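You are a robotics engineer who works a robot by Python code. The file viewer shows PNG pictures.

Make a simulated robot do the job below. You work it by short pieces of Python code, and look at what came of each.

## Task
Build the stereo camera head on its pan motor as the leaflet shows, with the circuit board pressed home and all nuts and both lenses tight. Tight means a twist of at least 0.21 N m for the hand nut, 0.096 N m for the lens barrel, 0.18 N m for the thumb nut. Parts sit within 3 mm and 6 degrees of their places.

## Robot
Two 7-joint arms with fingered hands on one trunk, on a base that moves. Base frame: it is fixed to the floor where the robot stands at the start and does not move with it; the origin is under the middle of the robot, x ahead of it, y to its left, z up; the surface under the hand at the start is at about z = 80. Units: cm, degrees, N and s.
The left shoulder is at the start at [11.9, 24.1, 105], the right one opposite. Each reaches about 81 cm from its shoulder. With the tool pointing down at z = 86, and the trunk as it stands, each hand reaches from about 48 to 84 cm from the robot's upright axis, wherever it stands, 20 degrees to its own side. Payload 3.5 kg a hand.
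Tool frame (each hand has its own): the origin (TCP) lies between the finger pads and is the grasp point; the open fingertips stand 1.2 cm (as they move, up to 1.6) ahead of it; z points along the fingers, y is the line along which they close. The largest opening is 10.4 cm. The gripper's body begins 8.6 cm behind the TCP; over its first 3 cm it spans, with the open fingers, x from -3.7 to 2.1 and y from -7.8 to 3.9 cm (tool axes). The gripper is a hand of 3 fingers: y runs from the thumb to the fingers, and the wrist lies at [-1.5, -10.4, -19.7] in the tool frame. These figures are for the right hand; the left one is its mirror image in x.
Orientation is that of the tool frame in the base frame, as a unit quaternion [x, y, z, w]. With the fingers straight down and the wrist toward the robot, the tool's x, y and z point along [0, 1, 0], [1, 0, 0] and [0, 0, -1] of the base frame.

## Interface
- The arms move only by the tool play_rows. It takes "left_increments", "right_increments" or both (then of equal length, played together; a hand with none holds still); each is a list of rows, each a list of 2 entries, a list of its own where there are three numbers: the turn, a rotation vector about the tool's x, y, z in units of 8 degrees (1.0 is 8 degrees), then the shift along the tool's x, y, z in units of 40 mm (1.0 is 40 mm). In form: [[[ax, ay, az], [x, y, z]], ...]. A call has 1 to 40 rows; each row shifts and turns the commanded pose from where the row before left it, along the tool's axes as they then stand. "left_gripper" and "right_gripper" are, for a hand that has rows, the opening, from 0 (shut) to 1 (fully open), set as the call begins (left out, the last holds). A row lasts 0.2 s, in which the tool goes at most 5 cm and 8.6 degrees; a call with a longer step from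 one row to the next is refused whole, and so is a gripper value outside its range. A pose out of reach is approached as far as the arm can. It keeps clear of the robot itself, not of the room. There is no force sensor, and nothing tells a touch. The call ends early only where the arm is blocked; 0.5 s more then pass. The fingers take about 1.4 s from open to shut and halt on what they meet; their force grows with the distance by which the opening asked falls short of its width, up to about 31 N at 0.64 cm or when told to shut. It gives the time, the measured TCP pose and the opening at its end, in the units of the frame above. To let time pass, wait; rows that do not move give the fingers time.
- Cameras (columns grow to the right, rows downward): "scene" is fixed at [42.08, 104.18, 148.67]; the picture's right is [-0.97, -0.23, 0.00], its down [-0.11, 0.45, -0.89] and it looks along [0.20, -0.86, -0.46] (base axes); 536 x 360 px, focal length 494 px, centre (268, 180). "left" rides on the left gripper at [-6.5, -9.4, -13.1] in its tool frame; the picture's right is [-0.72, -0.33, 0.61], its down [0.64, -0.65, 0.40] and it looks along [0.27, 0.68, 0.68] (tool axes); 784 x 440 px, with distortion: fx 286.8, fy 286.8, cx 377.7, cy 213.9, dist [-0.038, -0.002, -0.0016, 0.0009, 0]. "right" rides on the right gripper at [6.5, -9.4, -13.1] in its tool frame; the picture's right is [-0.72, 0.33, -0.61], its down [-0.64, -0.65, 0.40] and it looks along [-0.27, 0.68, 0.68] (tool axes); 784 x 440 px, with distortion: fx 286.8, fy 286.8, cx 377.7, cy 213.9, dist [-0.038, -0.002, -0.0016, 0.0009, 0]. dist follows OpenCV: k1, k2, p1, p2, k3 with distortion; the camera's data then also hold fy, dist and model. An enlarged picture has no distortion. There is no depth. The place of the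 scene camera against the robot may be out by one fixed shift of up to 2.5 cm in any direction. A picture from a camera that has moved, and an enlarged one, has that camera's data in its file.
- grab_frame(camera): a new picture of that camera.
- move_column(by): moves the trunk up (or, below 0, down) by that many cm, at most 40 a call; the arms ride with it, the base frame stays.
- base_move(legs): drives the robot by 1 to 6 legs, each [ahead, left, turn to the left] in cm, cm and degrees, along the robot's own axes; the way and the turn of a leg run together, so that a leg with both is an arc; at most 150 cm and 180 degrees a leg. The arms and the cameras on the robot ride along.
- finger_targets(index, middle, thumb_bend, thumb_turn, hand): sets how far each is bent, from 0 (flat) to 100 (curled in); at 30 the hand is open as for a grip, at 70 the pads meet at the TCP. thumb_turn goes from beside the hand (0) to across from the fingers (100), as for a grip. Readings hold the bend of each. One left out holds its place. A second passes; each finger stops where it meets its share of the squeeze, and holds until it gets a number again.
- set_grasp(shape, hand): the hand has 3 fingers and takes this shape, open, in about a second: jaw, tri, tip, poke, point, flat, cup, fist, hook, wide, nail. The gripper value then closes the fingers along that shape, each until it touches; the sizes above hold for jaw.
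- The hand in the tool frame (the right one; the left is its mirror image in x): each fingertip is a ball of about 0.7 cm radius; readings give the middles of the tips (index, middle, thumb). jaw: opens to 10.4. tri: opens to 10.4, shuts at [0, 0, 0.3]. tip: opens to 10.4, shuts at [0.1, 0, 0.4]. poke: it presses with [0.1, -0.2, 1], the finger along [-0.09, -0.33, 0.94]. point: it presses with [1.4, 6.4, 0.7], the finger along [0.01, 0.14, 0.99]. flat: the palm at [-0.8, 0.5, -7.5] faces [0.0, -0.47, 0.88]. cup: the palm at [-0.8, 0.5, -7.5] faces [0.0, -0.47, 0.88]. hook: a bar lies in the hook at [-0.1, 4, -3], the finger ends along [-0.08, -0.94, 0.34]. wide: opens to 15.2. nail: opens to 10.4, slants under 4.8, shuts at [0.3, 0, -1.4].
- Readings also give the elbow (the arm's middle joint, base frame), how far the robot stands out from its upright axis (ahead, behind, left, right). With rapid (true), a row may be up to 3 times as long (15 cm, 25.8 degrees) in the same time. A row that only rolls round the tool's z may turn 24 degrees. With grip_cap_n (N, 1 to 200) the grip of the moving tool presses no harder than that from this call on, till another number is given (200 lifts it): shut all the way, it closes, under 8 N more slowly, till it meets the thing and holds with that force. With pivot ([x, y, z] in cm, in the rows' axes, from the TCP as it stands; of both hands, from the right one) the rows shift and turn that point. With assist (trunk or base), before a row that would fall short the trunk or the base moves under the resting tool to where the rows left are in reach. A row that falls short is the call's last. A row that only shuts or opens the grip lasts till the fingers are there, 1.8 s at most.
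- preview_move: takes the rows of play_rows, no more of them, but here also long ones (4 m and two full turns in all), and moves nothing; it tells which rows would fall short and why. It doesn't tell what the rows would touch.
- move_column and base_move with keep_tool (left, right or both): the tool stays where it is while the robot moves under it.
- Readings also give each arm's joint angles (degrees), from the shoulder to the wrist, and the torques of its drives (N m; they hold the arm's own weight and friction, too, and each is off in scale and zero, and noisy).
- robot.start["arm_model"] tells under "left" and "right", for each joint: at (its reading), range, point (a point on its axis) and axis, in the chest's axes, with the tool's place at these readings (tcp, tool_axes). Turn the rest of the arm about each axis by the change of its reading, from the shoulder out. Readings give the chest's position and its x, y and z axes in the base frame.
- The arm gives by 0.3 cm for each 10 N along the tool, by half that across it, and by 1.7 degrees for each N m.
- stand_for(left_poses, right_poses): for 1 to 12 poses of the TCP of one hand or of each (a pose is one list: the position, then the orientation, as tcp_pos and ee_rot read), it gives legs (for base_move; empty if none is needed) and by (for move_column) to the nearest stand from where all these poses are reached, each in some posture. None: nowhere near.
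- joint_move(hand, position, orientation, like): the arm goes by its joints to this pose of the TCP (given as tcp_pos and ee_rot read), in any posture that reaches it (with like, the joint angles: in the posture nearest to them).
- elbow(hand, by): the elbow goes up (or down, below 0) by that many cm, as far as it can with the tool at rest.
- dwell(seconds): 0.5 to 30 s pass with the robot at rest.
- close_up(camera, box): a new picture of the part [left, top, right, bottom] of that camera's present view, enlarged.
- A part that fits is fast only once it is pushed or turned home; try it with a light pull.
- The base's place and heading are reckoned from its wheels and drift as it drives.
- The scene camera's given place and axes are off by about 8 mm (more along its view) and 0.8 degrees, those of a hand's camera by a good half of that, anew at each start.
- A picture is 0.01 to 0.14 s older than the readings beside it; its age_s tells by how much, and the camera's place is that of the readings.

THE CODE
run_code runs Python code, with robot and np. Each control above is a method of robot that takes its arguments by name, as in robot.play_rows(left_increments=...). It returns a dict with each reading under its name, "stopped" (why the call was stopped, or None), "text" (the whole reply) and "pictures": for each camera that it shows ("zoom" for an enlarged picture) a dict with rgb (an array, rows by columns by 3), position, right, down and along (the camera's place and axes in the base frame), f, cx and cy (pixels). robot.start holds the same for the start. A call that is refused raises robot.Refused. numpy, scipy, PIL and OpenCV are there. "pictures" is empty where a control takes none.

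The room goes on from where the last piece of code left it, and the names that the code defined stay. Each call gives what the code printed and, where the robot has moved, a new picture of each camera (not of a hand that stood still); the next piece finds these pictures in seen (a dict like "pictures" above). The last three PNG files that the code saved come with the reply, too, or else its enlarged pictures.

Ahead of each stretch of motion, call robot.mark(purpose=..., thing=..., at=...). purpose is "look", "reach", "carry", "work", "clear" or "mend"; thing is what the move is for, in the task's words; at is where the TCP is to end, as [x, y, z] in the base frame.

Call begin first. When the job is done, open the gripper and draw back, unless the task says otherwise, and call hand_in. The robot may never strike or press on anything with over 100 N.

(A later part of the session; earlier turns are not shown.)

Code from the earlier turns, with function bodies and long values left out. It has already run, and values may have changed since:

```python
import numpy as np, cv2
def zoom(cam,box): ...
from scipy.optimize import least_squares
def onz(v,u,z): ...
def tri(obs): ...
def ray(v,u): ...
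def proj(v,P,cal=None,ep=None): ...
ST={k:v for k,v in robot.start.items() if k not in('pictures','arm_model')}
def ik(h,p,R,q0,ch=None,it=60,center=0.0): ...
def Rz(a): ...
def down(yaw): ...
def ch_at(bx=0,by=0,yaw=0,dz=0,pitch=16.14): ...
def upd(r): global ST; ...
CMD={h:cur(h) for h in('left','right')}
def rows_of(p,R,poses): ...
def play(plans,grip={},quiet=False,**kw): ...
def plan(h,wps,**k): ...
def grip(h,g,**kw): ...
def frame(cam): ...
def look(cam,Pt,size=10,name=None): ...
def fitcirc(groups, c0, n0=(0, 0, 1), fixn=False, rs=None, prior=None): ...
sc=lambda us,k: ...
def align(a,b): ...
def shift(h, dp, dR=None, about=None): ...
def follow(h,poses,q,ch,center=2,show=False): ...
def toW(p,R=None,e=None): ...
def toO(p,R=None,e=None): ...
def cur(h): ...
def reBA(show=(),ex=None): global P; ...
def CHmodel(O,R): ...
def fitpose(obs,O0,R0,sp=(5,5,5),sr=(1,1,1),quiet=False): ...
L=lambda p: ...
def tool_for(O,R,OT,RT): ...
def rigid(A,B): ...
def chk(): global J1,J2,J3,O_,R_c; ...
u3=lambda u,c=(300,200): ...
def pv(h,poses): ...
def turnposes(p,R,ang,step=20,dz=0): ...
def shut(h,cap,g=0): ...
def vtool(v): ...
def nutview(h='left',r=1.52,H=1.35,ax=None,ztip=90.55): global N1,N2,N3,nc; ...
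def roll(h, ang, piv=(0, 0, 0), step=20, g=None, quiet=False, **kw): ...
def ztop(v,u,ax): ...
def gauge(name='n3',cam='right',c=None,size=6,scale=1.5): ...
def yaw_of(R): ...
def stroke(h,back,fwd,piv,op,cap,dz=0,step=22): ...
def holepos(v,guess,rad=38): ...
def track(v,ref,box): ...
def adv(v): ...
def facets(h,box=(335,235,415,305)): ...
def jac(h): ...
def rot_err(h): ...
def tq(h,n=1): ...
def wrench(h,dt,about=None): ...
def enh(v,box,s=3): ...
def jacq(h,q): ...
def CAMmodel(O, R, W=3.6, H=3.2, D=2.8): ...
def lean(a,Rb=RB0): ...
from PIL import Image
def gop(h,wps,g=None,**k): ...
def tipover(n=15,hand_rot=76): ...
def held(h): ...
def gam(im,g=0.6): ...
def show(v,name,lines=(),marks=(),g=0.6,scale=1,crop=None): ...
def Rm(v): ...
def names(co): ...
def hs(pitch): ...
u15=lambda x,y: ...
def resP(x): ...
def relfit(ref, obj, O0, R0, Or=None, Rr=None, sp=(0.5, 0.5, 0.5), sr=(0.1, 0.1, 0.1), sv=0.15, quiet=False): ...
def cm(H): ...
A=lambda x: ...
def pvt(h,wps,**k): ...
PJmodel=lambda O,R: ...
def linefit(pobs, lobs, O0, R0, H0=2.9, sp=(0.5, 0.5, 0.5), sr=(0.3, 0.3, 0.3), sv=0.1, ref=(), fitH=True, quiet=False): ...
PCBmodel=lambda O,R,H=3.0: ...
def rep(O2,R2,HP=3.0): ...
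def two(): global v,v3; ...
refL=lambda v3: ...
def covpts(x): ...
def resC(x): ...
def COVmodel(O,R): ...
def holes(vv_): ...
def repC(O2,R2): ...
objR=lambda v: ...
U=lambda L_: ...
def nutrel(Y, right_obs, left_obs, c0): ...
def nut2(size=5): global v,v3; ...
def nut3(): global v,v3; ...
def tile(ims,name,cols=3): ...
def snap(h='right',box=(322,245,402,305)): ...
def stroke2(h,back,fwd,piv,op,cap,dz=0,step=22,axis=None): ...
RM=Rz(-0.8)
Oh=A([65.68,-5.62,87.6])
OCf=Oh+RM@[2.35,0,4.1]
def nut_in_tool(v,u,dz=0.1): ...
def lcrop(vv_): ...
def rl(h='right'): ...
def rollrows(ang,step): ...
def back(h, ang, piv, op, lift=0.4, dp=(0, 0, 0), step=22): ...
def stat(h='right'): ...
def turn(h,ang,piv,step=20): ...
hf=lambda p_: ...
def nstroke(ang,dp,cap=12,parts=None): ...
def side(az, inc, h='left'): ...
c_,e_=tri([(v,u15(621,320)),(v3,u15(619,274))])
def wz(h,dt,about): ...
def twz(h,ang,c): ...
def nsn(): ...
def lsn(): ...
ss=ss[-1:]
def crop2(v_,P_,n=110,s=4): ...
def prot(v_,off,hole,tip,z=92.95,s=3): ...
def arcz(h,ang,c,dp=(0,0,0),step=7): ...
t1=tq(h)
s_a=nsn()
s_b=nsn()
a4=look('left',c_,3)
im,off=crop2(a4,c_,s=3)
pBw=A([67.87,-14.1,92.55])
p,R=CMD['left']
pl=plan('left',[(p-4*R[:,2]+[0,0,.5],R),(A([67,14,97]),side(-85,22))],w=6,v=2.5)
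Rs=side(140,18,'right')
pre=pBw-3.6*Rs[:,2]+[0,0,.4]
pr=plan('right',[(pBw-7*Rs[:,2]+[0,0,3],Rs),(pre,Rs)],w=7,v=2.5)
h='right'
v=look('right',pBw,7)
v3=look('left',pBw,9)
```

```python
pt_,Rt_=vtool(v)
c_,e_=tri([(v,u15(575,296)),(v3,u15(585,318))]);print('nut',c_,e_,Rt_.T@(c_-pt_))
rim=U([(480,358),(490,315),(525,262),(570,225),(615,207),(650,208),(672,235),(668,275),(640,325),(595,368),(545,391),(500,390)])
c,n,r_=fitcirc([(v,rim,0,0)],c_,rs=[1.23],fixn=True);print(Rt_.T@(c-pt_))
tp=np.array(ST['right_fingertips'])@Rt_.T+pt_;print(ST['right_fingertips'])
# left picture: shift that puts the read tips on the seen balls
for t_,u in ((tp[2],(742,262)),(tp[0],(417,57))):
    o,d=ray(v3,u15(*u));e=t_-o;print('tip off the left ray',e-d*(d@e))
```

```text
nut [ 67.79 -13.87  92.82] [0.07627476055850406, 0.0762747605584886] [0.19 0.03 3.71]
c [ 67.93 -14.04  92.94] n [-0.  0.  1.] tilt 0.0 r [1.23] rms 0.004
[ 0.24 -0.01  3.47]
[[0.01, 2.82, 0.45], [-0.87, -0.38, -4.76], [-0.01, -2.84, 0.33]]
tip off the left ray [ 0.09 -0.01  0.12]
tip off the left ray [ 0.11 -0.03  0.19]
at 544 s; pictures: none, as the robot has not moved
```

```python
p,R=CMD[h]
cN=p+R@A([0.23,0.0,3.52])
fw=R[:,2]*[1,1,0];fw/=np.linalg.norm(fw)
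pg=cN+A([0,0,-0.4])+0.1*fw-R@A([0,-0.05,0.35]);print(cN,pg)
robot.mark(purpose='reach',thing='thumb nut',at=pg.round(1).tolist())
tb0=tq(h)
gop(h,[(pg,R)],g=3.4,v=1.0)
tb=tq(h)
v=look('right',pBw,7);v3=look('left',pBw,9)
show(v,'a',scale=1.5);show(v3,'b',scale=1.5);print(ST['right_fingertips'])
```

```text
[ 67.87 -14.1   93.19] [ 68.08 -14.21  92.9 ]
right t 544.8 tcp [ 68.18 -14.18  92.7 ] meas-cmd [ 0.09  0.04 -0.2 ] [ 0.09 -0.19  0.39] gap 3.51 q [ 80.  42. -62.  69. 144. -81.  -6.] stopped None
[[0.05, 2.45, 0.33], [-0.87, -0.38, -4.76], [-0.02, -2.54, 0.22]]
at 545 s; pictures: scene, right, a.png, b.png
```

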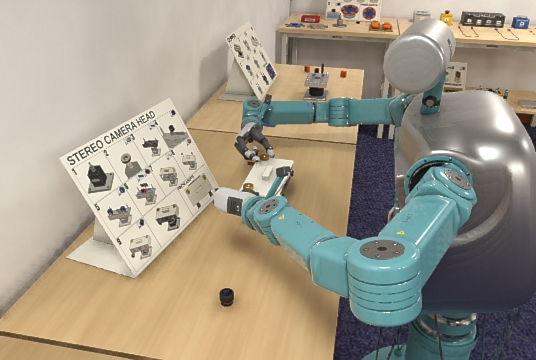

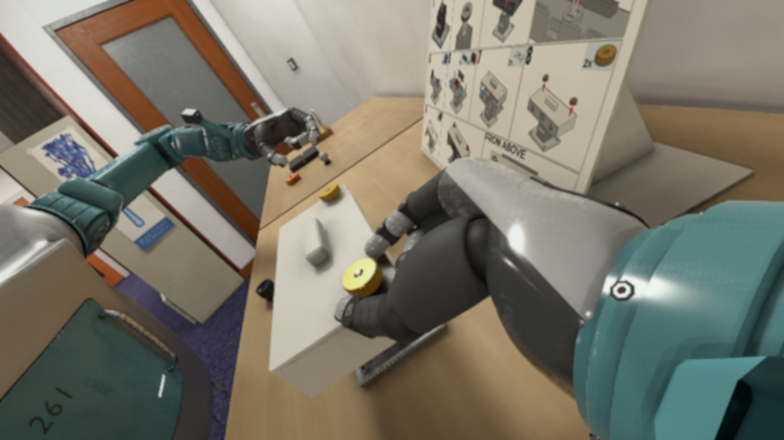

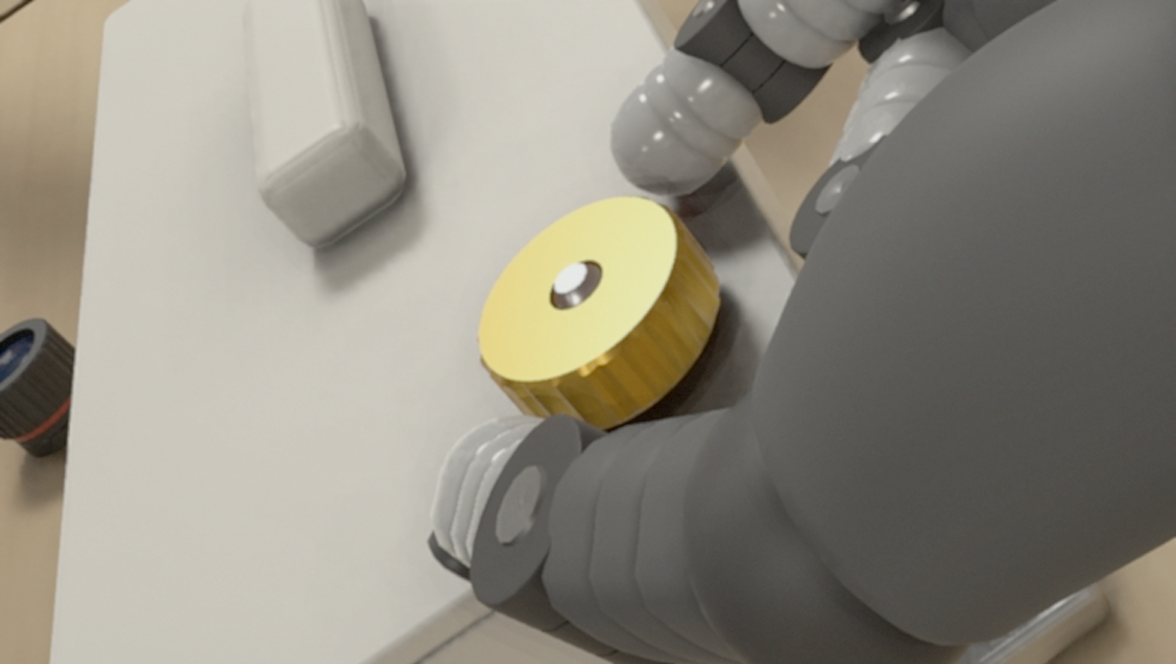

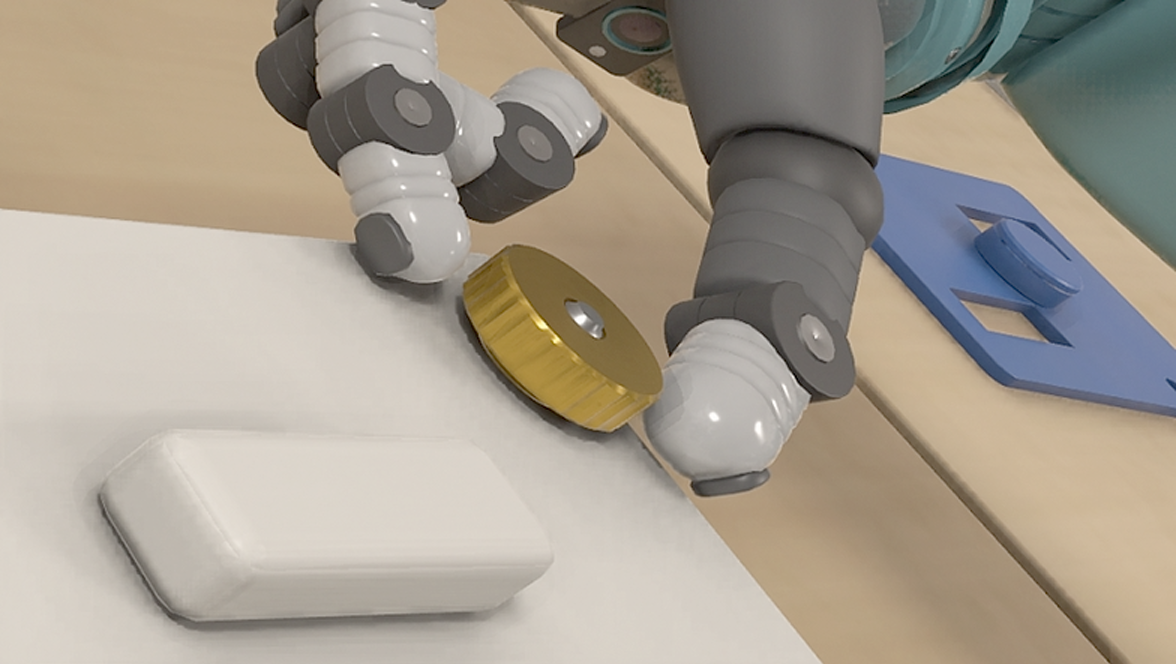

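```python
c_,e_=tri([(v,u15(576,284)),(v3,u15(585,318))]);print(c_,e_)
i_,e_=tri([(v,u15(665,141)),(v3,u15(416,230))]);print('index',i_-c_,e_)
j_,e_=tri([(v,u15(500,486)),(v3,u15(710,418))]);print('thumb',j_-c_,e_)
print('along',(i_-c_)@fw,(j_-c_)@fw)
pt_,Rt_=vtool(v)
rim=U([(479,345),(490,300),(525,250),(570,214),(620,197),(655,201),(676,228),(671,268),(642,318),(595,358),(545,379),(498,376)])
c,n,r_=fitcirc([(v,rim,0,0)],c_,rs=[1.23],fixn=True);ct=Rt_.T@(c-pt_);print(ct)
mid=Rt_@(A([0,-0.05,0.3])-ct);print('tips mid from the nut top',mid,mid@fw)
```

```text
[ 67.84 -13.8   92.86] [0.14230130238220742, 0.1423013023822488]
index [ 1.58  1.86 -0.35] [0.11123397043898418, 0.11123397043899913]
thumb [-1.48 -1.74 -0.24] [0.08242105665113644, 0.08242105665113761]
along -0.013606525505792636 0.012939854927175786
c [ 68.04 -14.07  93.07] n [-0.  0.  1.] tilt 0.0 r [1.23] rms 0.011
[ 0.33 -0.12  0.25]
tips mid from the nut top [ 0.09  0.02 -0.33] -0.05801513354132047
at 545 s; pictures: none, as the robot has not moved
```

```python
robot.mark(purpose='work',thing='thumb nut',at=pg.round(1).tolist())
p,R=CMD[h];d_=0.12*fw+A([0,0,-0.05])
play({h:[(p+d_,R)]},{h:0},grip_cap_n=27,quiet=True)
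grip(h,0,grip_cap_n=27,quiet=True);stat(h)
cN=CMD[h][0]+CMD[h][1]@A([0,-0.05,0.25])
def rsn(): return gam(zoom('right',[362-53,275-30,362+53,275+30])['rgb'],.8)[:,170:610]
uL=proj(frame('left'),c_)[0]
def lsnB(): return cv2.resize(np.ascontiguousarray(gam(zoom('left',[uL[0]-53,uL[1]-30,uL[0]+53,uL[1]+30])['rgb'],.8)[111:331,282:502]),(440,440),interpolation=cv2.INTER_CUBIC)
sl=[rsn()[:440]];sb=[lsnB()]
for a in (7,7,7):
    twz(h,a,cN);stat(h);sl.append(rsn()[:440]);sb.append(lsnB())
tile(sl+sb,'s',4)
```

```text
t 546.4 gap 2.02 [[0.09, 1.41, 0.29], [-0.95, -0.43, -5.11], [-0.02, -1.78, 0.31]] lag -0.31 [-0.11  0.2   0.11] tq [2.42 1.05 0.21 0.08]
t 547.3 gap 1.83 [[0.16, 1.5, 0.39], [-0.88, -0.27, -5.85], [0.03, -1.68, 0.19]] lag -0.20 [-0.03  0.08  0.13] tq [2.76 0.89 0.61 0.1 ]
t 548.2 gap 1.81 [[0.16, 1.5, 0.39], [-0.88, -0.27, -5.85], [0.03, -1.68, 0.19]] lag -0.22 [-0.11 -0.    0.14] tq [2.13 0.43 0.62 0.05]
t 549.1 gap 1.84 [[0.16, 1.5, 0.39], [-0.88, -0.27, -5.85], [0.03, -1.68, 0.19]] lag -0.59 [-0.13  0.    0.17] tq [2.18 0.31 0.95 0.08]
at 549 s; pictures: scene, right, s.png
```

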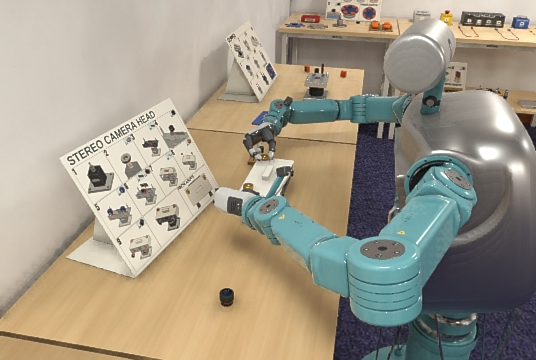

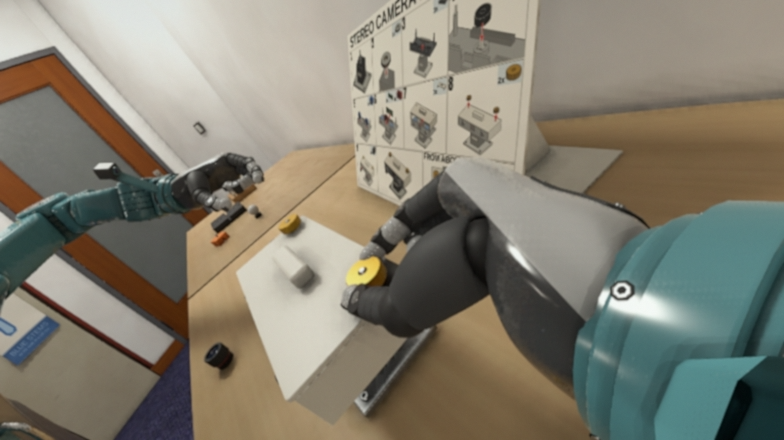

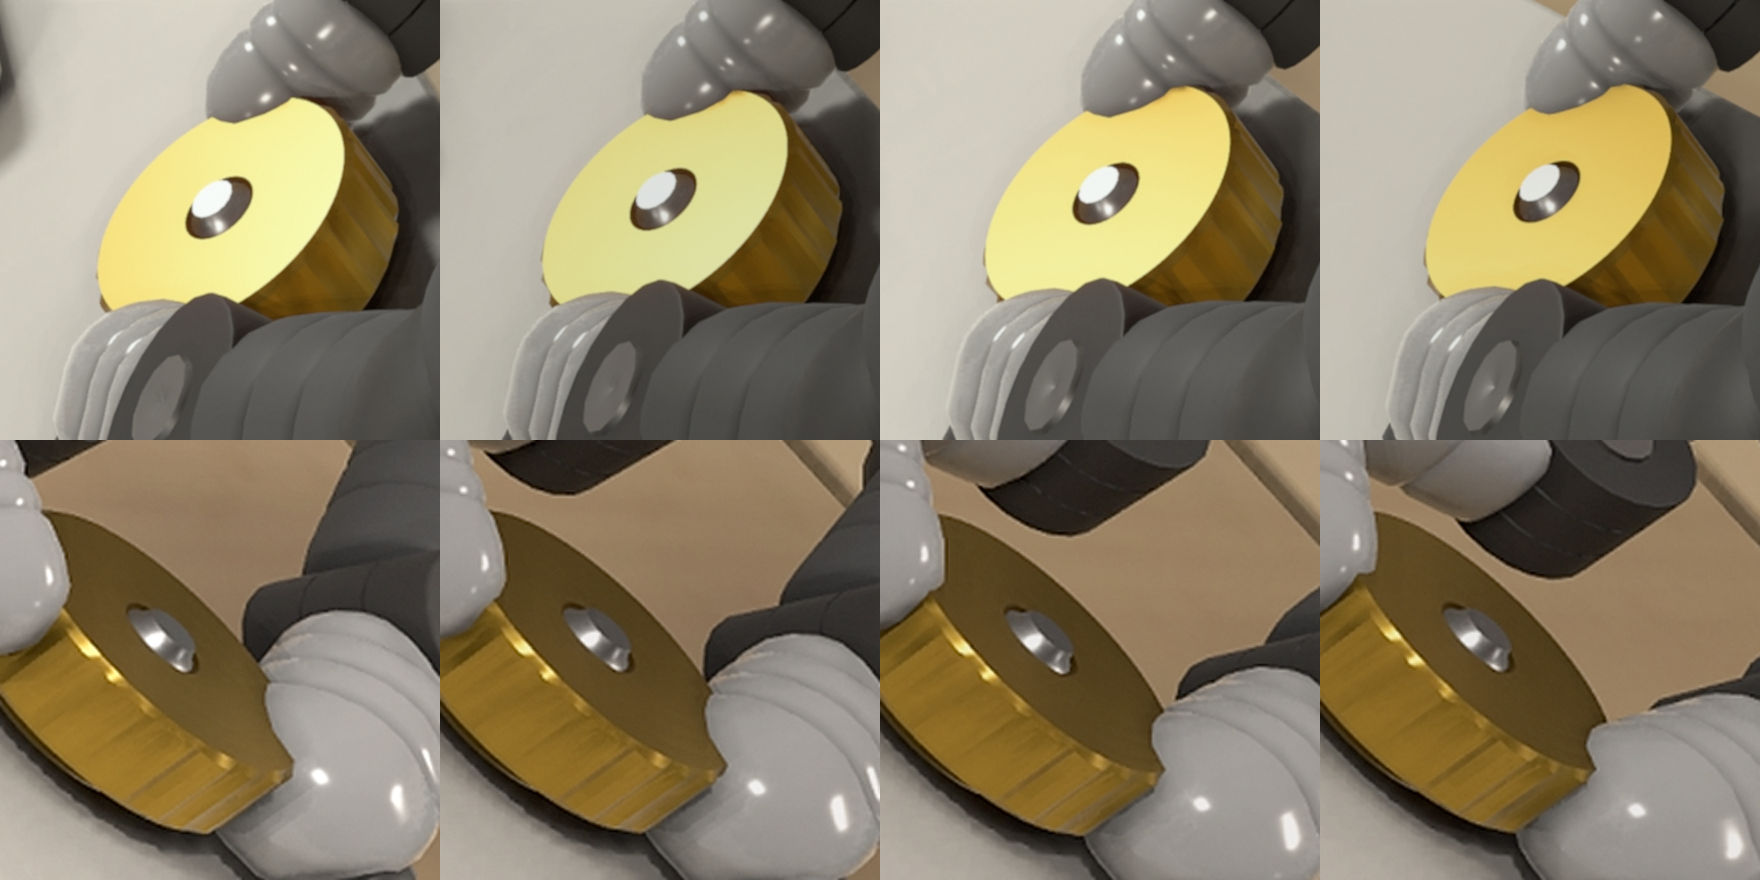

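```python
print([a for a in (36,44,50,56,62) if 'every' in robot.preview_move(right_increments=rows_of(*CMD[h],arcz(h,a,cN)))['text'].split('\n')[0]])
sl=sl[-1:];sb=sb[-1:]
for a in (22,11,11):
    play({h:arcz(h,a,cN,step=5)},quiet=True);stat(h);sl.append(rsn()[:440]);sb.append(lsnB())
tile(sl+sb,'s',4)
```

```text
[36, 44, 50, 56, 62]
t 551.0 gap 1.76 [[0.09, 1.26, 0.27], [-0.88, -0.27, -5.85], [0.27, -1.52, 0.23]] lag -0.78 [0.07 0.08 0.76] tq [-0.11  0.14  1.02  0.19]
t 552.5 gap 1.69 [[0.09, 1.26, 0.27], [-0.88, -0.27, -5.85], [0.2, -1.42, 0.21]] lag -0.62 [ 0.11 -0.09  0.94] tq [-2.25  0.1   1.57  0.11]
t 554.0 gap 1.68 [[0.13, 1.13, 0.32], [-0.88, -0.27, -5.85], [0.13, -1.34, 0.06]] lag -0.61 [ 0.11 -0.2   0.98] tq [-2.03  0.26  1.88  0.08]
at 554 s; pictures: scene, right, s.png
```

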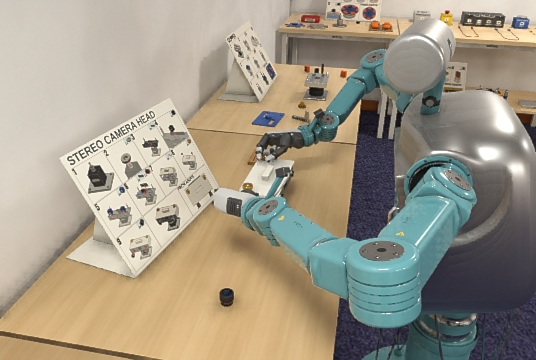

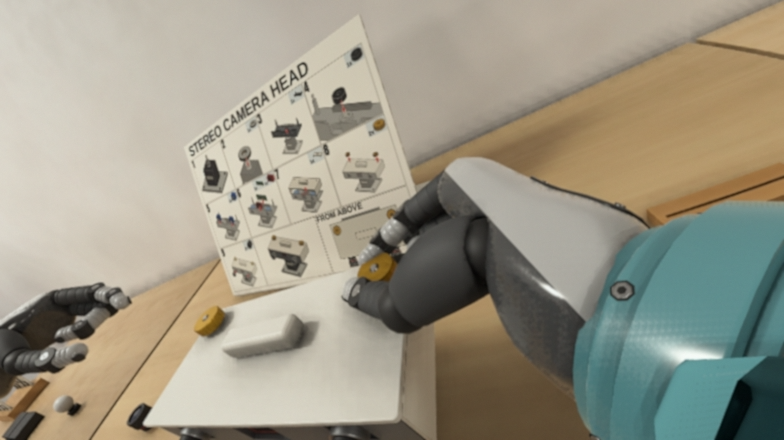

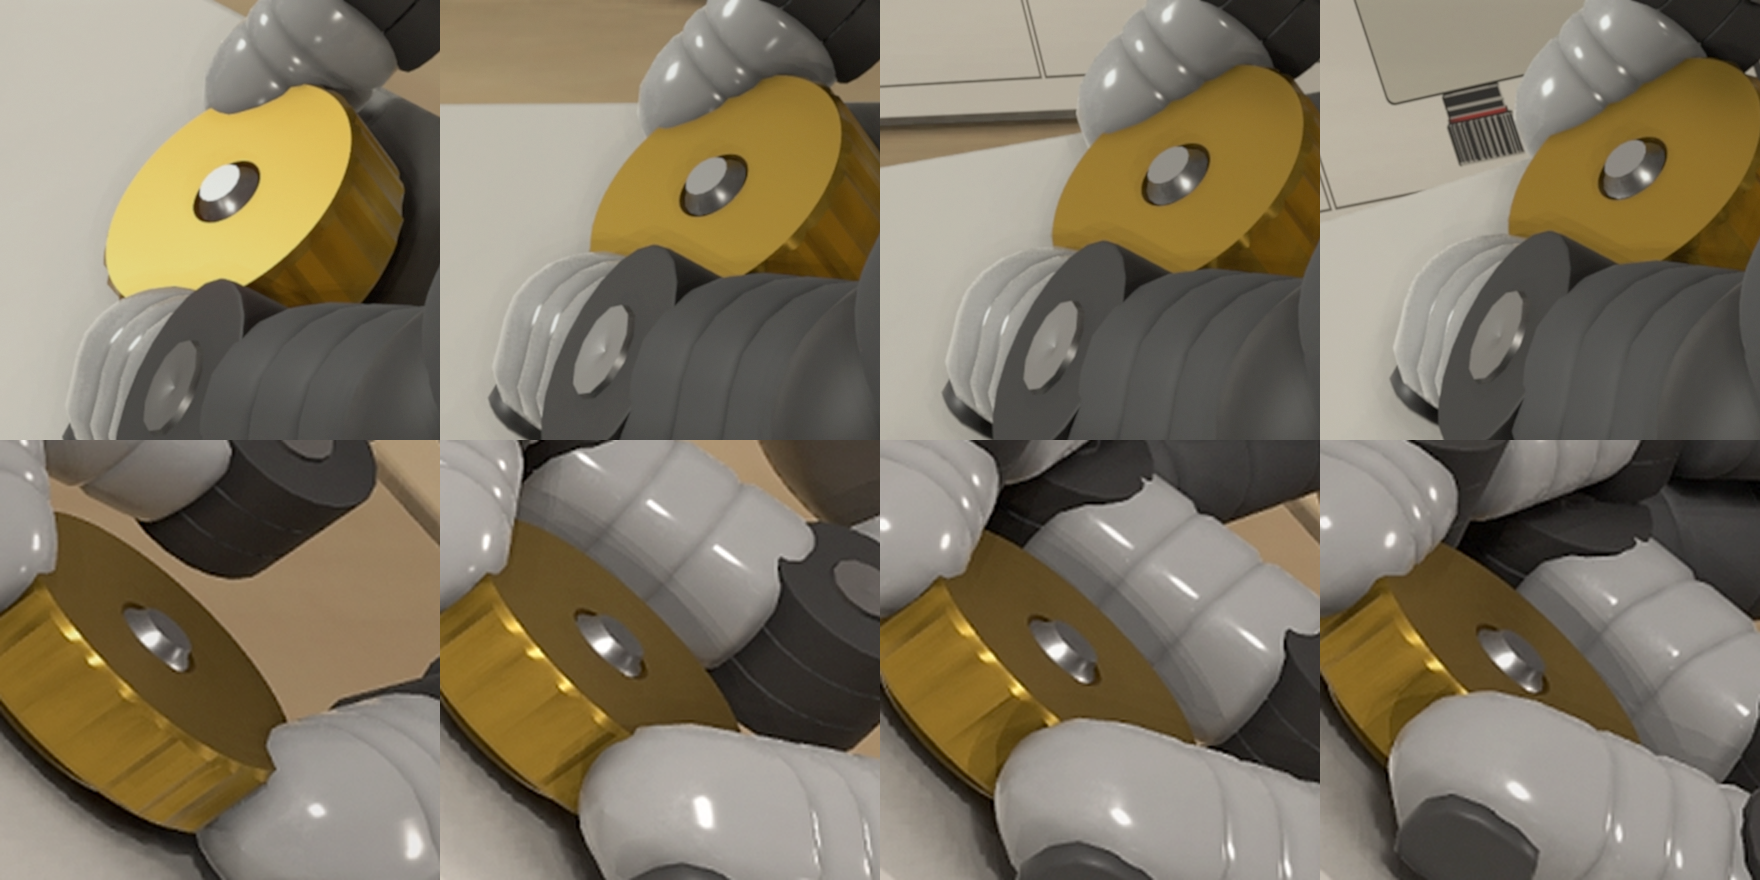

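```python
t1=tq(h)
grip(h,4.2);wz(h,t1-tq(h),c_)
sb=[sb[0],sb[-1],lsnB()];tile(sb,'s',3)
v=look('right',pBw,7);v3=look('left',Oh+[0,0,4],22)
show(v,'a',scale=1.5);show(v3,'b',scale=1.5,lines=COVmodel(OCf,RM))
```

```text
right t 555.7 tcp [ 67.87 -14.02  92.78] meas-cmd [ 0.1   0.25 -0.07] [ 0.33 -0.27  0.32] gap 4.29 q [ 127.   69. -137.  134.  150.   29.   15.] stopped None
F [ -6.21 -18.65   1.46] M [0.02 0.04 0.01] clockwise twist -0.01 +- 0.26 dt [-0.02  5.67 -2.15 -3.38  0.63  1.42  0.05]
at 556 s; pictures: scene, right, s.png, a.png, b.png
```

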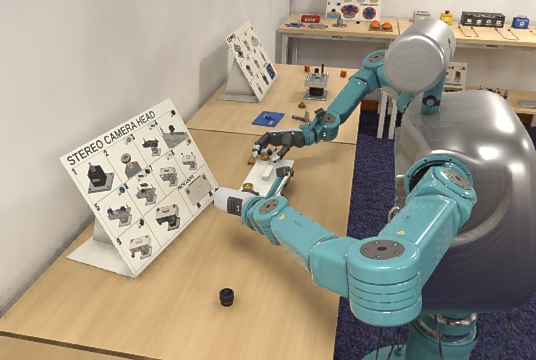

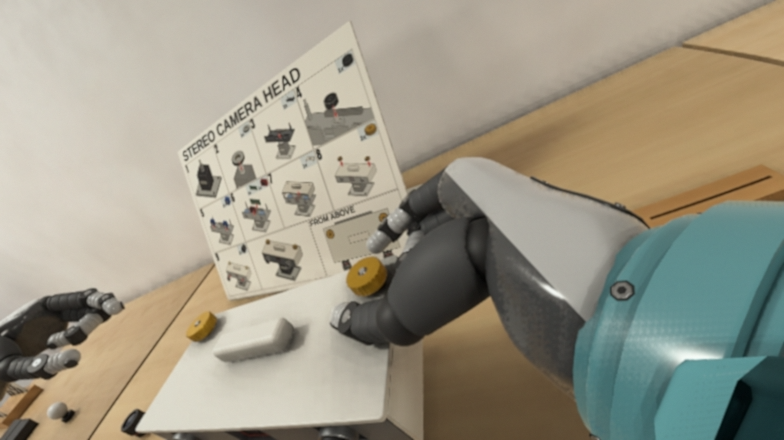

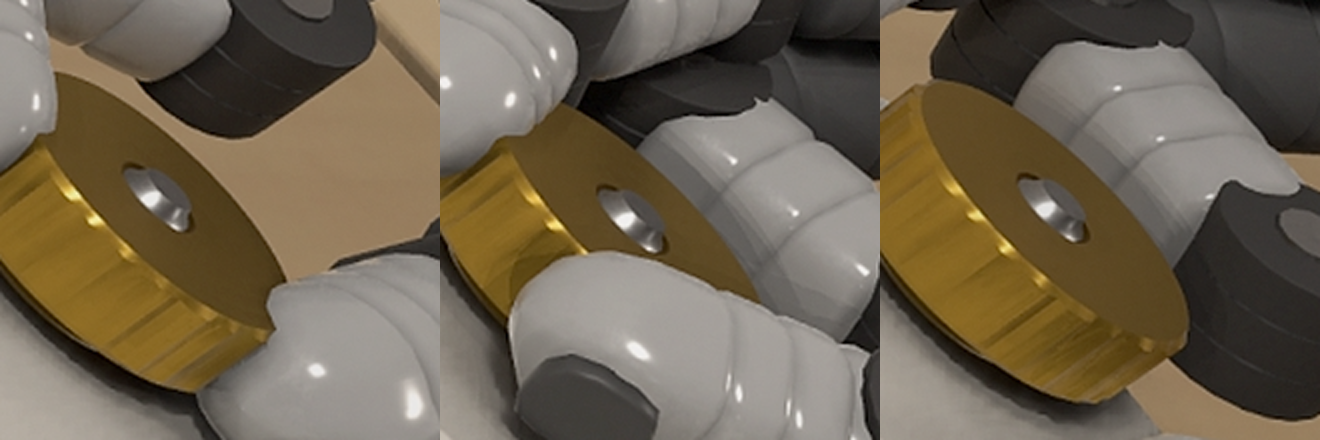

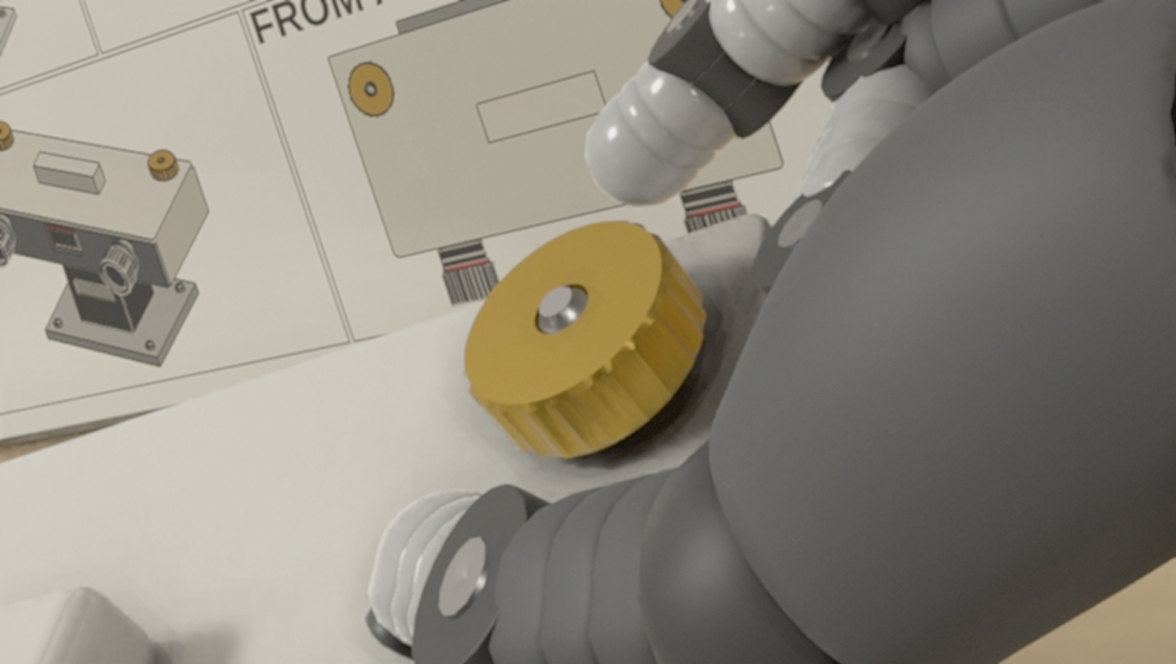

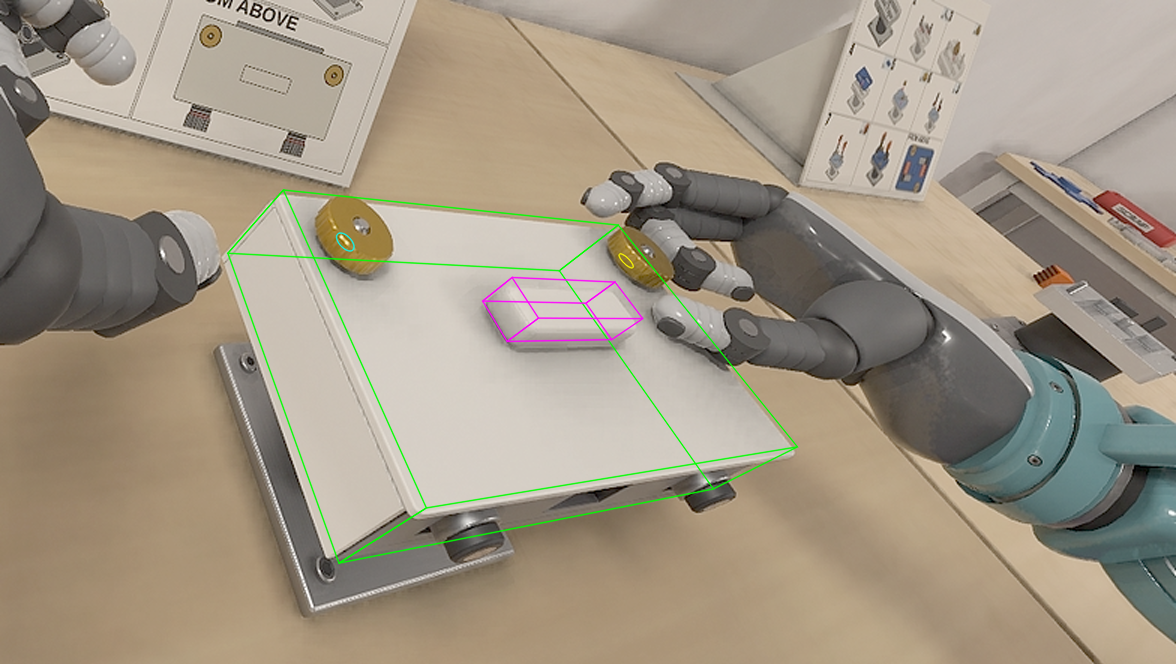

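```python
R0L=Rz(-1.5)@np.c_[[0,-1,0],[0,0,-1],[1,0,0]].astype(float)
fR=lambda a:R0L@Rz(a)
print(ST['chest'] if 'chest' in ST else [k for k in ST if 'chest' in k or 'base' in k])
for k in ST:
    if 'chest' in k or 'base' in k or 'trunk' in k: print(k,ST[k])
def sweep2(h,p,ch,q0,a0=0):
    q0,e=ik(h,np.array(p,float),fR(a0),q0,ch,center=3)
    if e>0.2: return None
    out=[];qs=[]
    for s in(-1,1):
        q=q0;a=a0
        while abs(a-a0)<160:
            q2,e=ik(h,np.array(p,float),fR(a+10*s),q,ch,it=25,center=2)
            if e>0.2: break
            q=q2;a+=10*s
        out.append(a);qs.append(q.round(0))
    return out,q0.round(0),qs
seeds={'up':[100,60,-90,100,120,-70,0],'b':[60,30,-60,100,120,-50,-30],'c':[60,30,-60,100,0,-50,120],'d':[60,30,-60,100,-60,50,0],'e':[60,30,-60,100,60,50,0],'f':[60,30,-60,100,120,50,0]}
for h_,Y in (('left',1.0),('right',-12.0),('left',-12.0),('right',1.0)):
  for bx in (-12,-4):
    res_=[]
    for nm,q0 in seeds.items():
        r_=sweep2(h_,(58,Y,89.6),ch_at(bx,0),q0)
        if r_: res_.append((nm,r_[0],r_[1].astype(int).tolist()))
    print(h_,Y,bx,res_)
```

```text
['chest position', 'chest axes']
trunk travel left (down, up) [-16.4, 59.0]
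chest position [24.99, -0.01, 107.04]
chest axes [[0.9655, -0.0016, -0.2604], [0.0016, 1.0, 0.0], [0.2604, -0.0004, 0.9655]]
left 1.0 -12 [('up', [-160, 130], [115, 8, -110, 88, 43, -68, -83]), ('b', [-160, 130], [109, 9, -103, 88, 38, -72, -88]), ('d', [-160, 130], [101, 10, -93, 88, -148, 77, 86]), ('e', [-10, 160], [53, -21, -24, 88, 155, 82, 23]), ('f', [-10, 160], [53, -20, -26, 88, 156, 82, 24])]
left 1.0 -4 [('up', [-160, 90], [119, 9, -112, 107, 42, -79, -70]), ('b', [-160, 90], [113, 11, -106, 107, 38, -83, -75]), ('d', [-40, 90], [100, 13, -93, 107, -150, 91, 94]), ('e', [-20, 160], [41, -20, -33, 107, 150, 91, 22]), ('f', [-20, 160], [42, -19, -34, 107, 151, 92, 23])]
right -12.0 -12 [('up', [-130, 160], [114, 26, -110, 101, 38, -68, -85]), ('b', [-130, 160], [106, 28, -99, 101, 34, -73, -92]), ('d', [-130, 160], [98, 28, -89, 101, -150, 77, 82]), ('e', [-160, 10], [48, -18, -11, 101, 158, 83, 8]), ('f', [-160, 10], [49, -14, -14, 101, 161, 84, 11])]
right -12.0 -4 [('up', [-100, 160], [117, 29, -112, 120, 36, -79, -74]), ('b', [-100, 160], [108, 31, -102, 120, 32, -84, -81]), ('d', [-100, 160], [95, 32, -88, 120, -153, 90, 89]), ('e', [-160, 10], [36, -17, -18, 120, 155, 91, 7]), ('f', [-160, 10], [38, -12, -21, 120, 158, 94, 13])]
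left -12.0 -12 [('up', [-160, 10], [110, -18, -108, 58, 49, -67, -89]), ('b', [-160, 10], [108, -17, -104, 58, 45, -69, -91]), ('d', [-50, 10], [103, -16, -97, 58, -142, 72, 85])]
left -12.0 -4 [('up', [-160, 30], [116, -15, -110, 80, 49, -78, -74]), ('b', [-160, 30], [112, -14, -106, 80, 45, -81, -77]), ('d', [-50, 30], [103, -12, -96, 80, -145, 87, 95]), ('e', [-30, 10], [62, -23, -54, 80, 162, 94, 53]), ('f', [-30, 10], [62, -23, -54, 80, 162, 94, 53])]
right 1.0 -12 [('up', [-120, 160], [114, 2, -110, 83, 45, -70, -81]), ('b', [-120, 160], [110, 3, -104, 83, 41, -74, -85]), ('d', [-110, 50], [103, 4, -95, 83, -146, 79, 88]), ('e', [-160, 20], [56, -22, -28, 83, 153, 82, 30]), ('f', [-160, 20], [56, -22, -29, 83, 153, 82, 30])]
right 1.0 -4 [('up', [-80, 160], [119, 3, -112, 102, 45, -81, -68]), ('b', [-80, 160], [114, 5, -107, 102, 42, -85, -72]), ('d', [-80, 40], [102, 7, -95, 102, -148, 93, 97]), ('e', [-160, 30], [44, -21, -37, 102, 148, 92, 29]), ('f', [-160, 30], [44, -21, -37, 102, 148, 92, 29])]
at 556 s; pictures: none, as the robot has not moved
```

```python
p,R=CMD['right']
pr=plan('right',[(p-4*R[:,2]+[0,0,.5],R),(A([67,-23,97.5]),side(100,45,'right')),(A([66,-24,100]),down(70))],w=7,v=2.5)
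pv('right',pr)
chn=(A(ST['chest position']),A(ST['chest axes']).T)
print(ch_at(15.6),follow('right',pr,ST['right_joint angles'],ch_at(15.6))[:2])
LB=A([65.8,30.1,82.8])
pl=plan('left',[(A([66,24,97]),side(-80,60)),(LB+[0,0,5.5],down(-75))],w=7,v=2.5);pv('left',pl)
print(follow('left',pl,ST['left_joint angles'],ch_at(15.6))[:2],len(pr),len(pl))
```

```text
right hand would fall short: row 4, 5, 6, 7, 8, 10 (row 4: joint 3, 5 at its end (1 is at the shoulder); short by 0.9 cm and 5.0 degrees; another posture of the arm reaches the last pose; with assist the robot looks for a place from which the rows are in reach)
(array([ 25.48,   0.  , 105.61]), array([[ 0.96,  0.  ,  0.28],
       [ 0.  ,  1.  ,  0.  ],
       [-0.28,  0.  ,  0.96]])) (array([117.63,  63.08, -76.55, 103.09, 117.42, -78.36, -25.74]), np.float64(1.7932176832515079))
every row is in reach
(array([104.68,  72.58, -82.67, 102.64, 117.77, -70.01, -48.37]), np.float64(5.558994609601068e-12)) 20 20
at 556 s; pictures: scene
```

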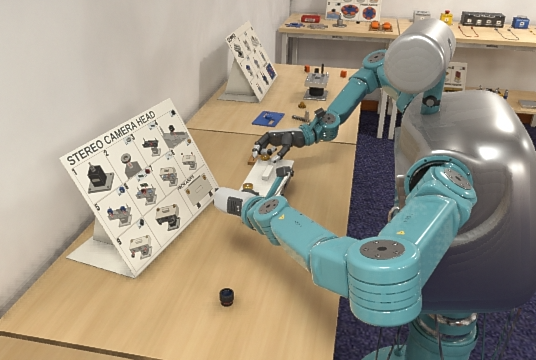

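```python
p,R=CMD['right']
cands={}
for az,inc in ((110,20),(120,25),(115,30),(125,20)):
    cands[(az,inc)]=plan('right',[(p-4*side(85,18,'right')[:,2]+[0,0,.5],side(85,18,'right')),(A([68.5,-22,96.5]),side(az,inc,'right')),(A([66,-24,100]),down(80))],w=7,v=2.5)
    print(az,inc,len(cands[(az,inc)]),follow('right',cands[(az,inc)],ST['right_joint angles'],ch_at(15.6))[:2]);pv('right',cands[(az,inc)])
```

```text
110 20 20 (array([105.05,  58.11, -60.02,  98.32, 116.17, -88.55, -33.42]), np.float64(2.5596265065854126e-10))
every row is in reach
120 25 20 (array([105.14,  58.14, -60.15,  98.32, 116.22, -88.49, -33.45]), np.float64(3.360830195412302e-10))
every row is in reach
115 30 20 (array([107.72,  58.86, -63.78,  98.32, 117.55, -87.03, -34.19]), np.float64(1.173562188486552e-09))
every row is in reach
125 20 21 (array([102.47,  57.25, -56.31,  98.32, 114.78, -90.12, -32.67]), np.float64(3.5463623524880296e-10))
every row is in reach
at 556 s; pictures: scene
```

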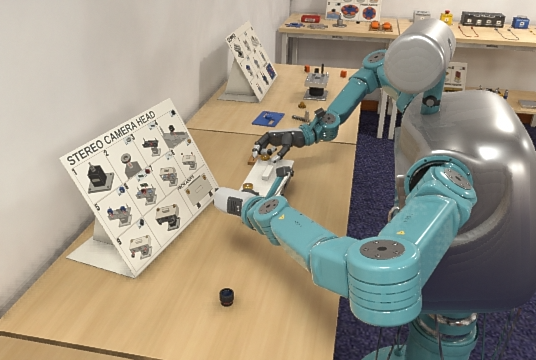

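```python
robot.mark(purpose='reach',thing='lens barrel',at=(LB+[0,0,5.5]).round(1).tolist())
upd(robot.set_grasp(shape='tri',hand='left'))
play({'right':cands[(110,20)],'left':pl},{'left':5.5})
h='left'
v3=look('left',LB-[0,0,1.4],6);v=look('right',LB-[0,0,1.4],8);vs=look('scene',LB-[0,0,1.4],8)
show(v3,'a',scale=1.5,marks=[LB]);show(vs,'b',scale=2,marks=[LB]);show(v,'c',scale=1.5,marks=[LB])
```

```text
right t 561.6 tcp [ 66.11 -23.73  99.7 ] meas-cmd [ 0.11  0.27 -0.3 ] [ 0.07 -0.47  0.19] gap 4.32 q [105.  59. -63.  99. 116. -86. -35.] stopped None
left t 561.6 tcp [65.82 30.34 88.37] meas-cmd [0.02 0.24 0.07] [-0.13  0.1  -0.1 ] gap 5.45 q [ 132.   71. -118.  102.  127.  -61.  -55.] stopped None
at 562 s; pictures: scene, right, left, a.png, b.png, c.png
```

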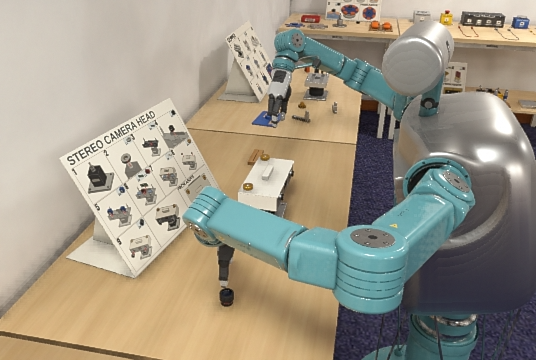

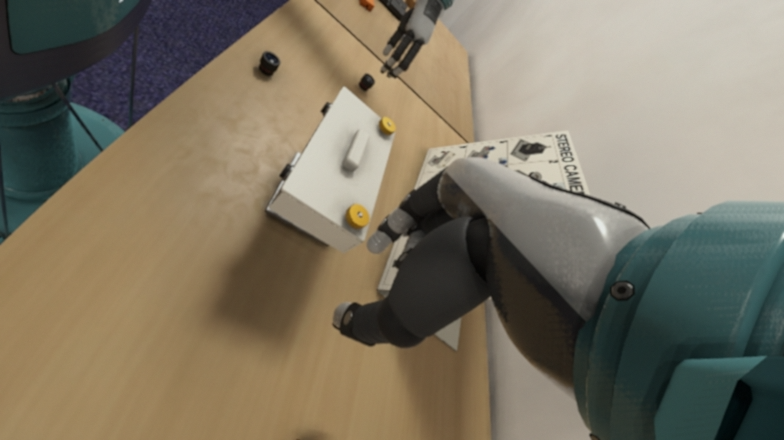

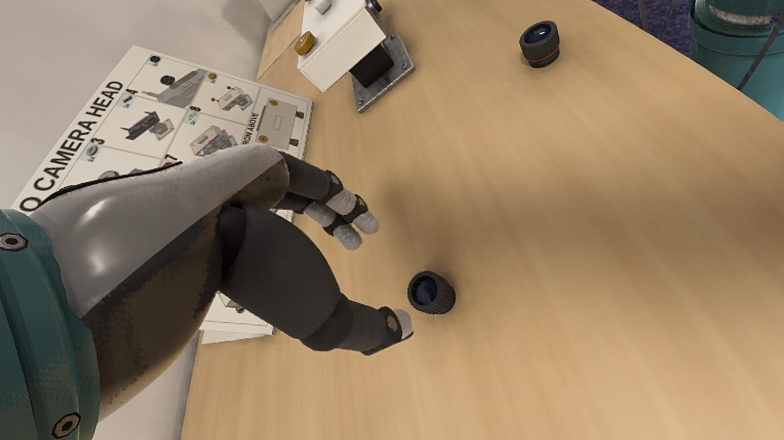

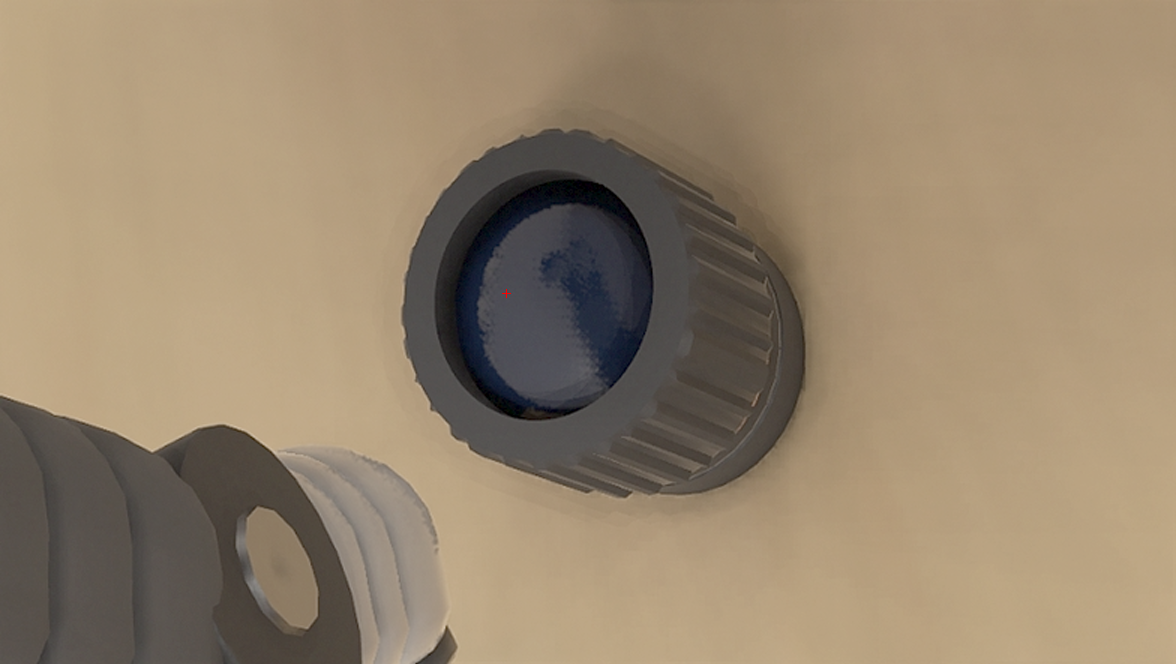

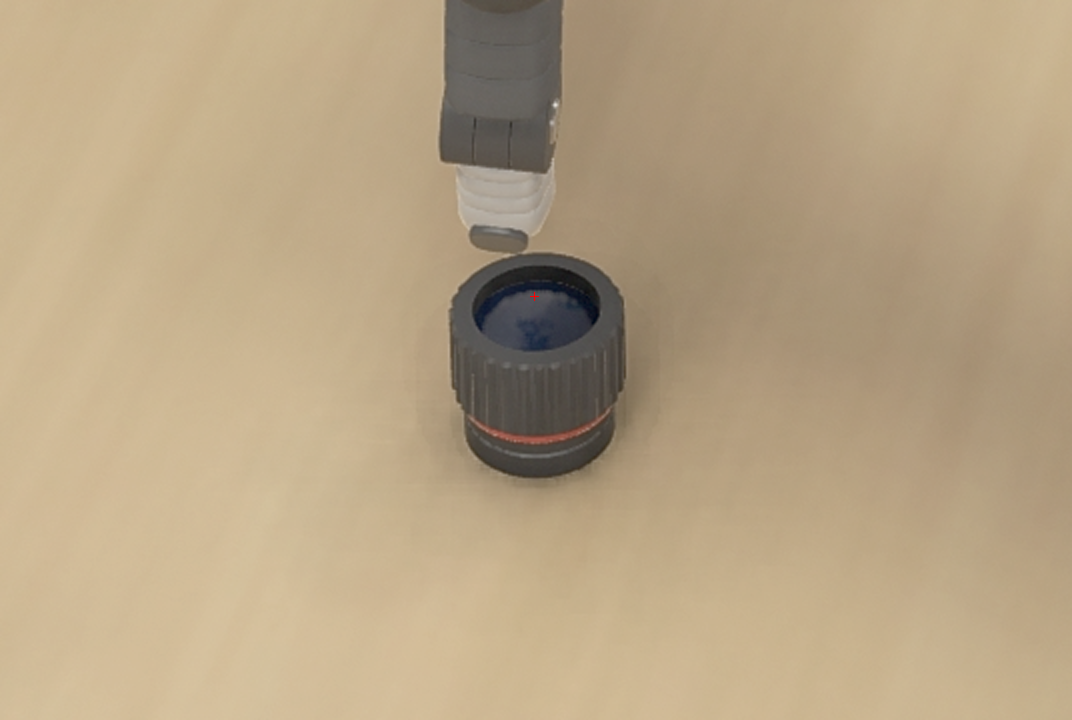

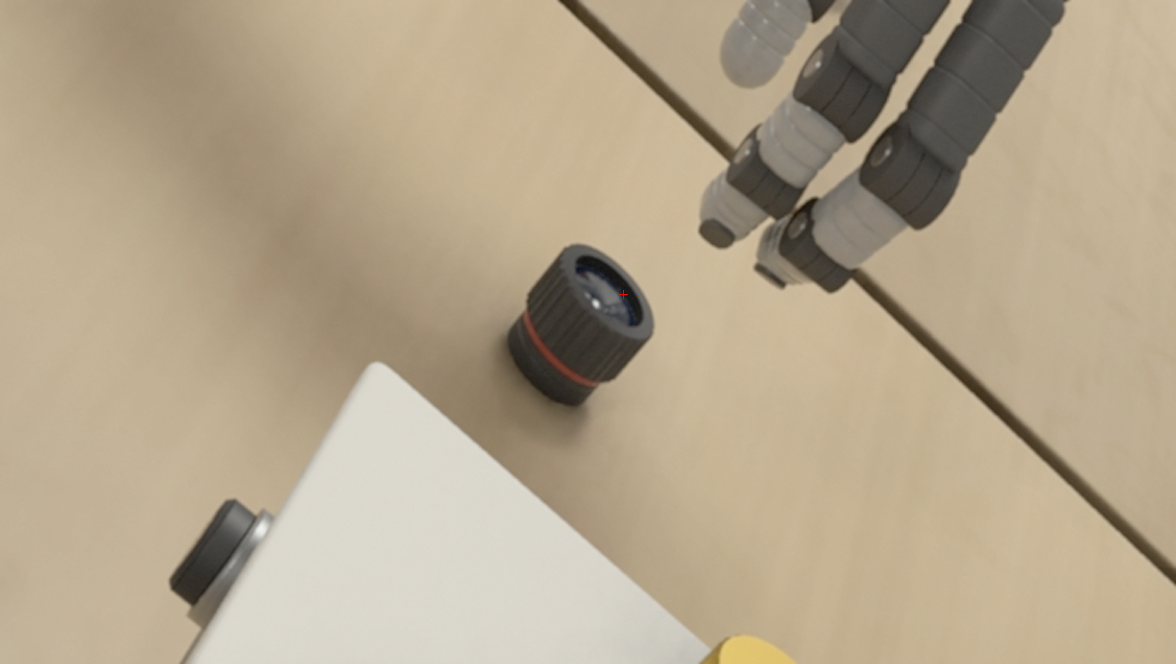

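```python
u2=lambda x,y:((x+.5)/2-.5,(y+.5)/2-.5)
def cfit(pts):
    s=least_squares(lambda c:np.linalg.norm(pts[:,:2]-c[:2],axis=1)-c[2],np.r_[pts[:,:2].mean(0),1.2]);return s.x.round(3),np.abs(s.fun).max().round(3)
inner=U([(436,300),(446,245),(478,200),(520,175),(570,172),(615,195),(645,240),(653,290),(640,345),(610,390),(570,413),(525,419),(480,398),(448,355)])
outer=U([(404,310),(412,250),(440,195),(490,152),(555,130),(610,140),(420,375),(455,435)])
base=U([(762,250),(790,290),(804,345),(798,400),(772,448),(730,482),(685,494)])
print('base',cfit(np.array([onz(v3,u,80) for u in base])))
for z in (82.5,82.6,82.7,82.8,82.9): print(z,cfit(np.array([onz(v3,u,z) for u in inner])),cfit(np.array([onz(v3,u,z) for u in outer])))
sin_=[u2(*u) for u in [(473,308),(485,283),(510,269),(540,265),(575,273),(598,297),(596,322),(570,344),(535,351),(500,344),(479,328)]]
sb_=[u2(*u) for u in [(465,438),(475,458),(500,471),(535,477),(570,472),(598,458),(613,437)]]
print('scene base',cfit(np.array([onz(vs,u,80) for u in sb_])))
for z in (82.5,82.6,82.7,82.8): print(z,cfit(np.array([onz(vs,u,z) for u in sin_])))
print(tri([(v3,u15(544,295)),(v,u15(608,291))]),tri([(v3,u15(544,295)),(vs,u2(536,308))]),vtool(v3)[0])
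```

```text
base (array([65.55, 30.15,  1.28]), np.float64(0.006))
82.5 (array([65.61, 30.08,  1.09]), np.float64(0.02)) (array([65.58, 30.1 ,  1.47]), np.float64(0.036))
82.6 (array([65.56, 30.12,  1.09]), np.float64(0.02)) (array([65.53, 30.14,  1.46]), np.float64(0.035))
82.7 (array([65.51, 30.16,  1.08]), np.float64(0.02)) (array([65.48, 30.18,  1.45]), np.float64(0.035))
82.8 (array([65.46, 30.2 ,  1.08]), np.float64(0.02)) (array([65.44, 30.22,  1.44]), np.float64(0.035))
82.9 (array([65.42, 30.24,  1.07]), np.float64(0.02)) (array([65.39, 30.26,  1.44]), np.float64(0.035))
scene base (array([65.74, 30.15,  1.33]), np.float64(0.03))
82.5 (array([65.78, 30.04,  1.09]), np.float64(0.019))
82.6 (array([65.74, 30.15,  1.09]), np.float64(0.019))
82.7 (array([65.7 , 30.26,  1.09]), np.float64(0.019))
82.8 (array([65.67, 30.37,  1.09]), np.float64(0.019))
(array([65.52, 30.16, 82.58]), [0.03066753396117782, 0.030667533961163042]) (array([65.7 , 30.08, 82.47]), [0.08685439882757663, 0.0868543988275774]) [65.84 30.03 88.32]
at 562 s; pictures: none, as the robot has not moved
```

```python
p,R=CMD[h]
top=p+A([-0.29,0.11,-5.72])
pg=top-R@A([0,0.1,-0.45]);print(pg)
robot.mark(purpose='reach',thing='lens barrel',at=pg.round(1).tolist())
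gop(h,[(pg+[0,0,2.5],R),(pg,R)],g=4.4,v=1.5)
v3=look('left',top-[0,0,1],6);show(v3,'a',scale=1.5)
print(ST['left_fingertips'])
```

```text
[65.48 30.31 82.13]
left t 563.2 tcp [65.67 30.43 82.1 ] meas-cmd [ 0.18  0.13 -0.03] [-0.13  0.1   0.01] gap 4.42 q [ 125.   72. -119.  103.  125.  -54.  -59.] stopped None
[[-0.82, 2.92, 0.39], [0.92, 2.9, 0.42], [0.07, -3.03, 0.31]]
at 563 s; pictures: scene, left, a.png
```

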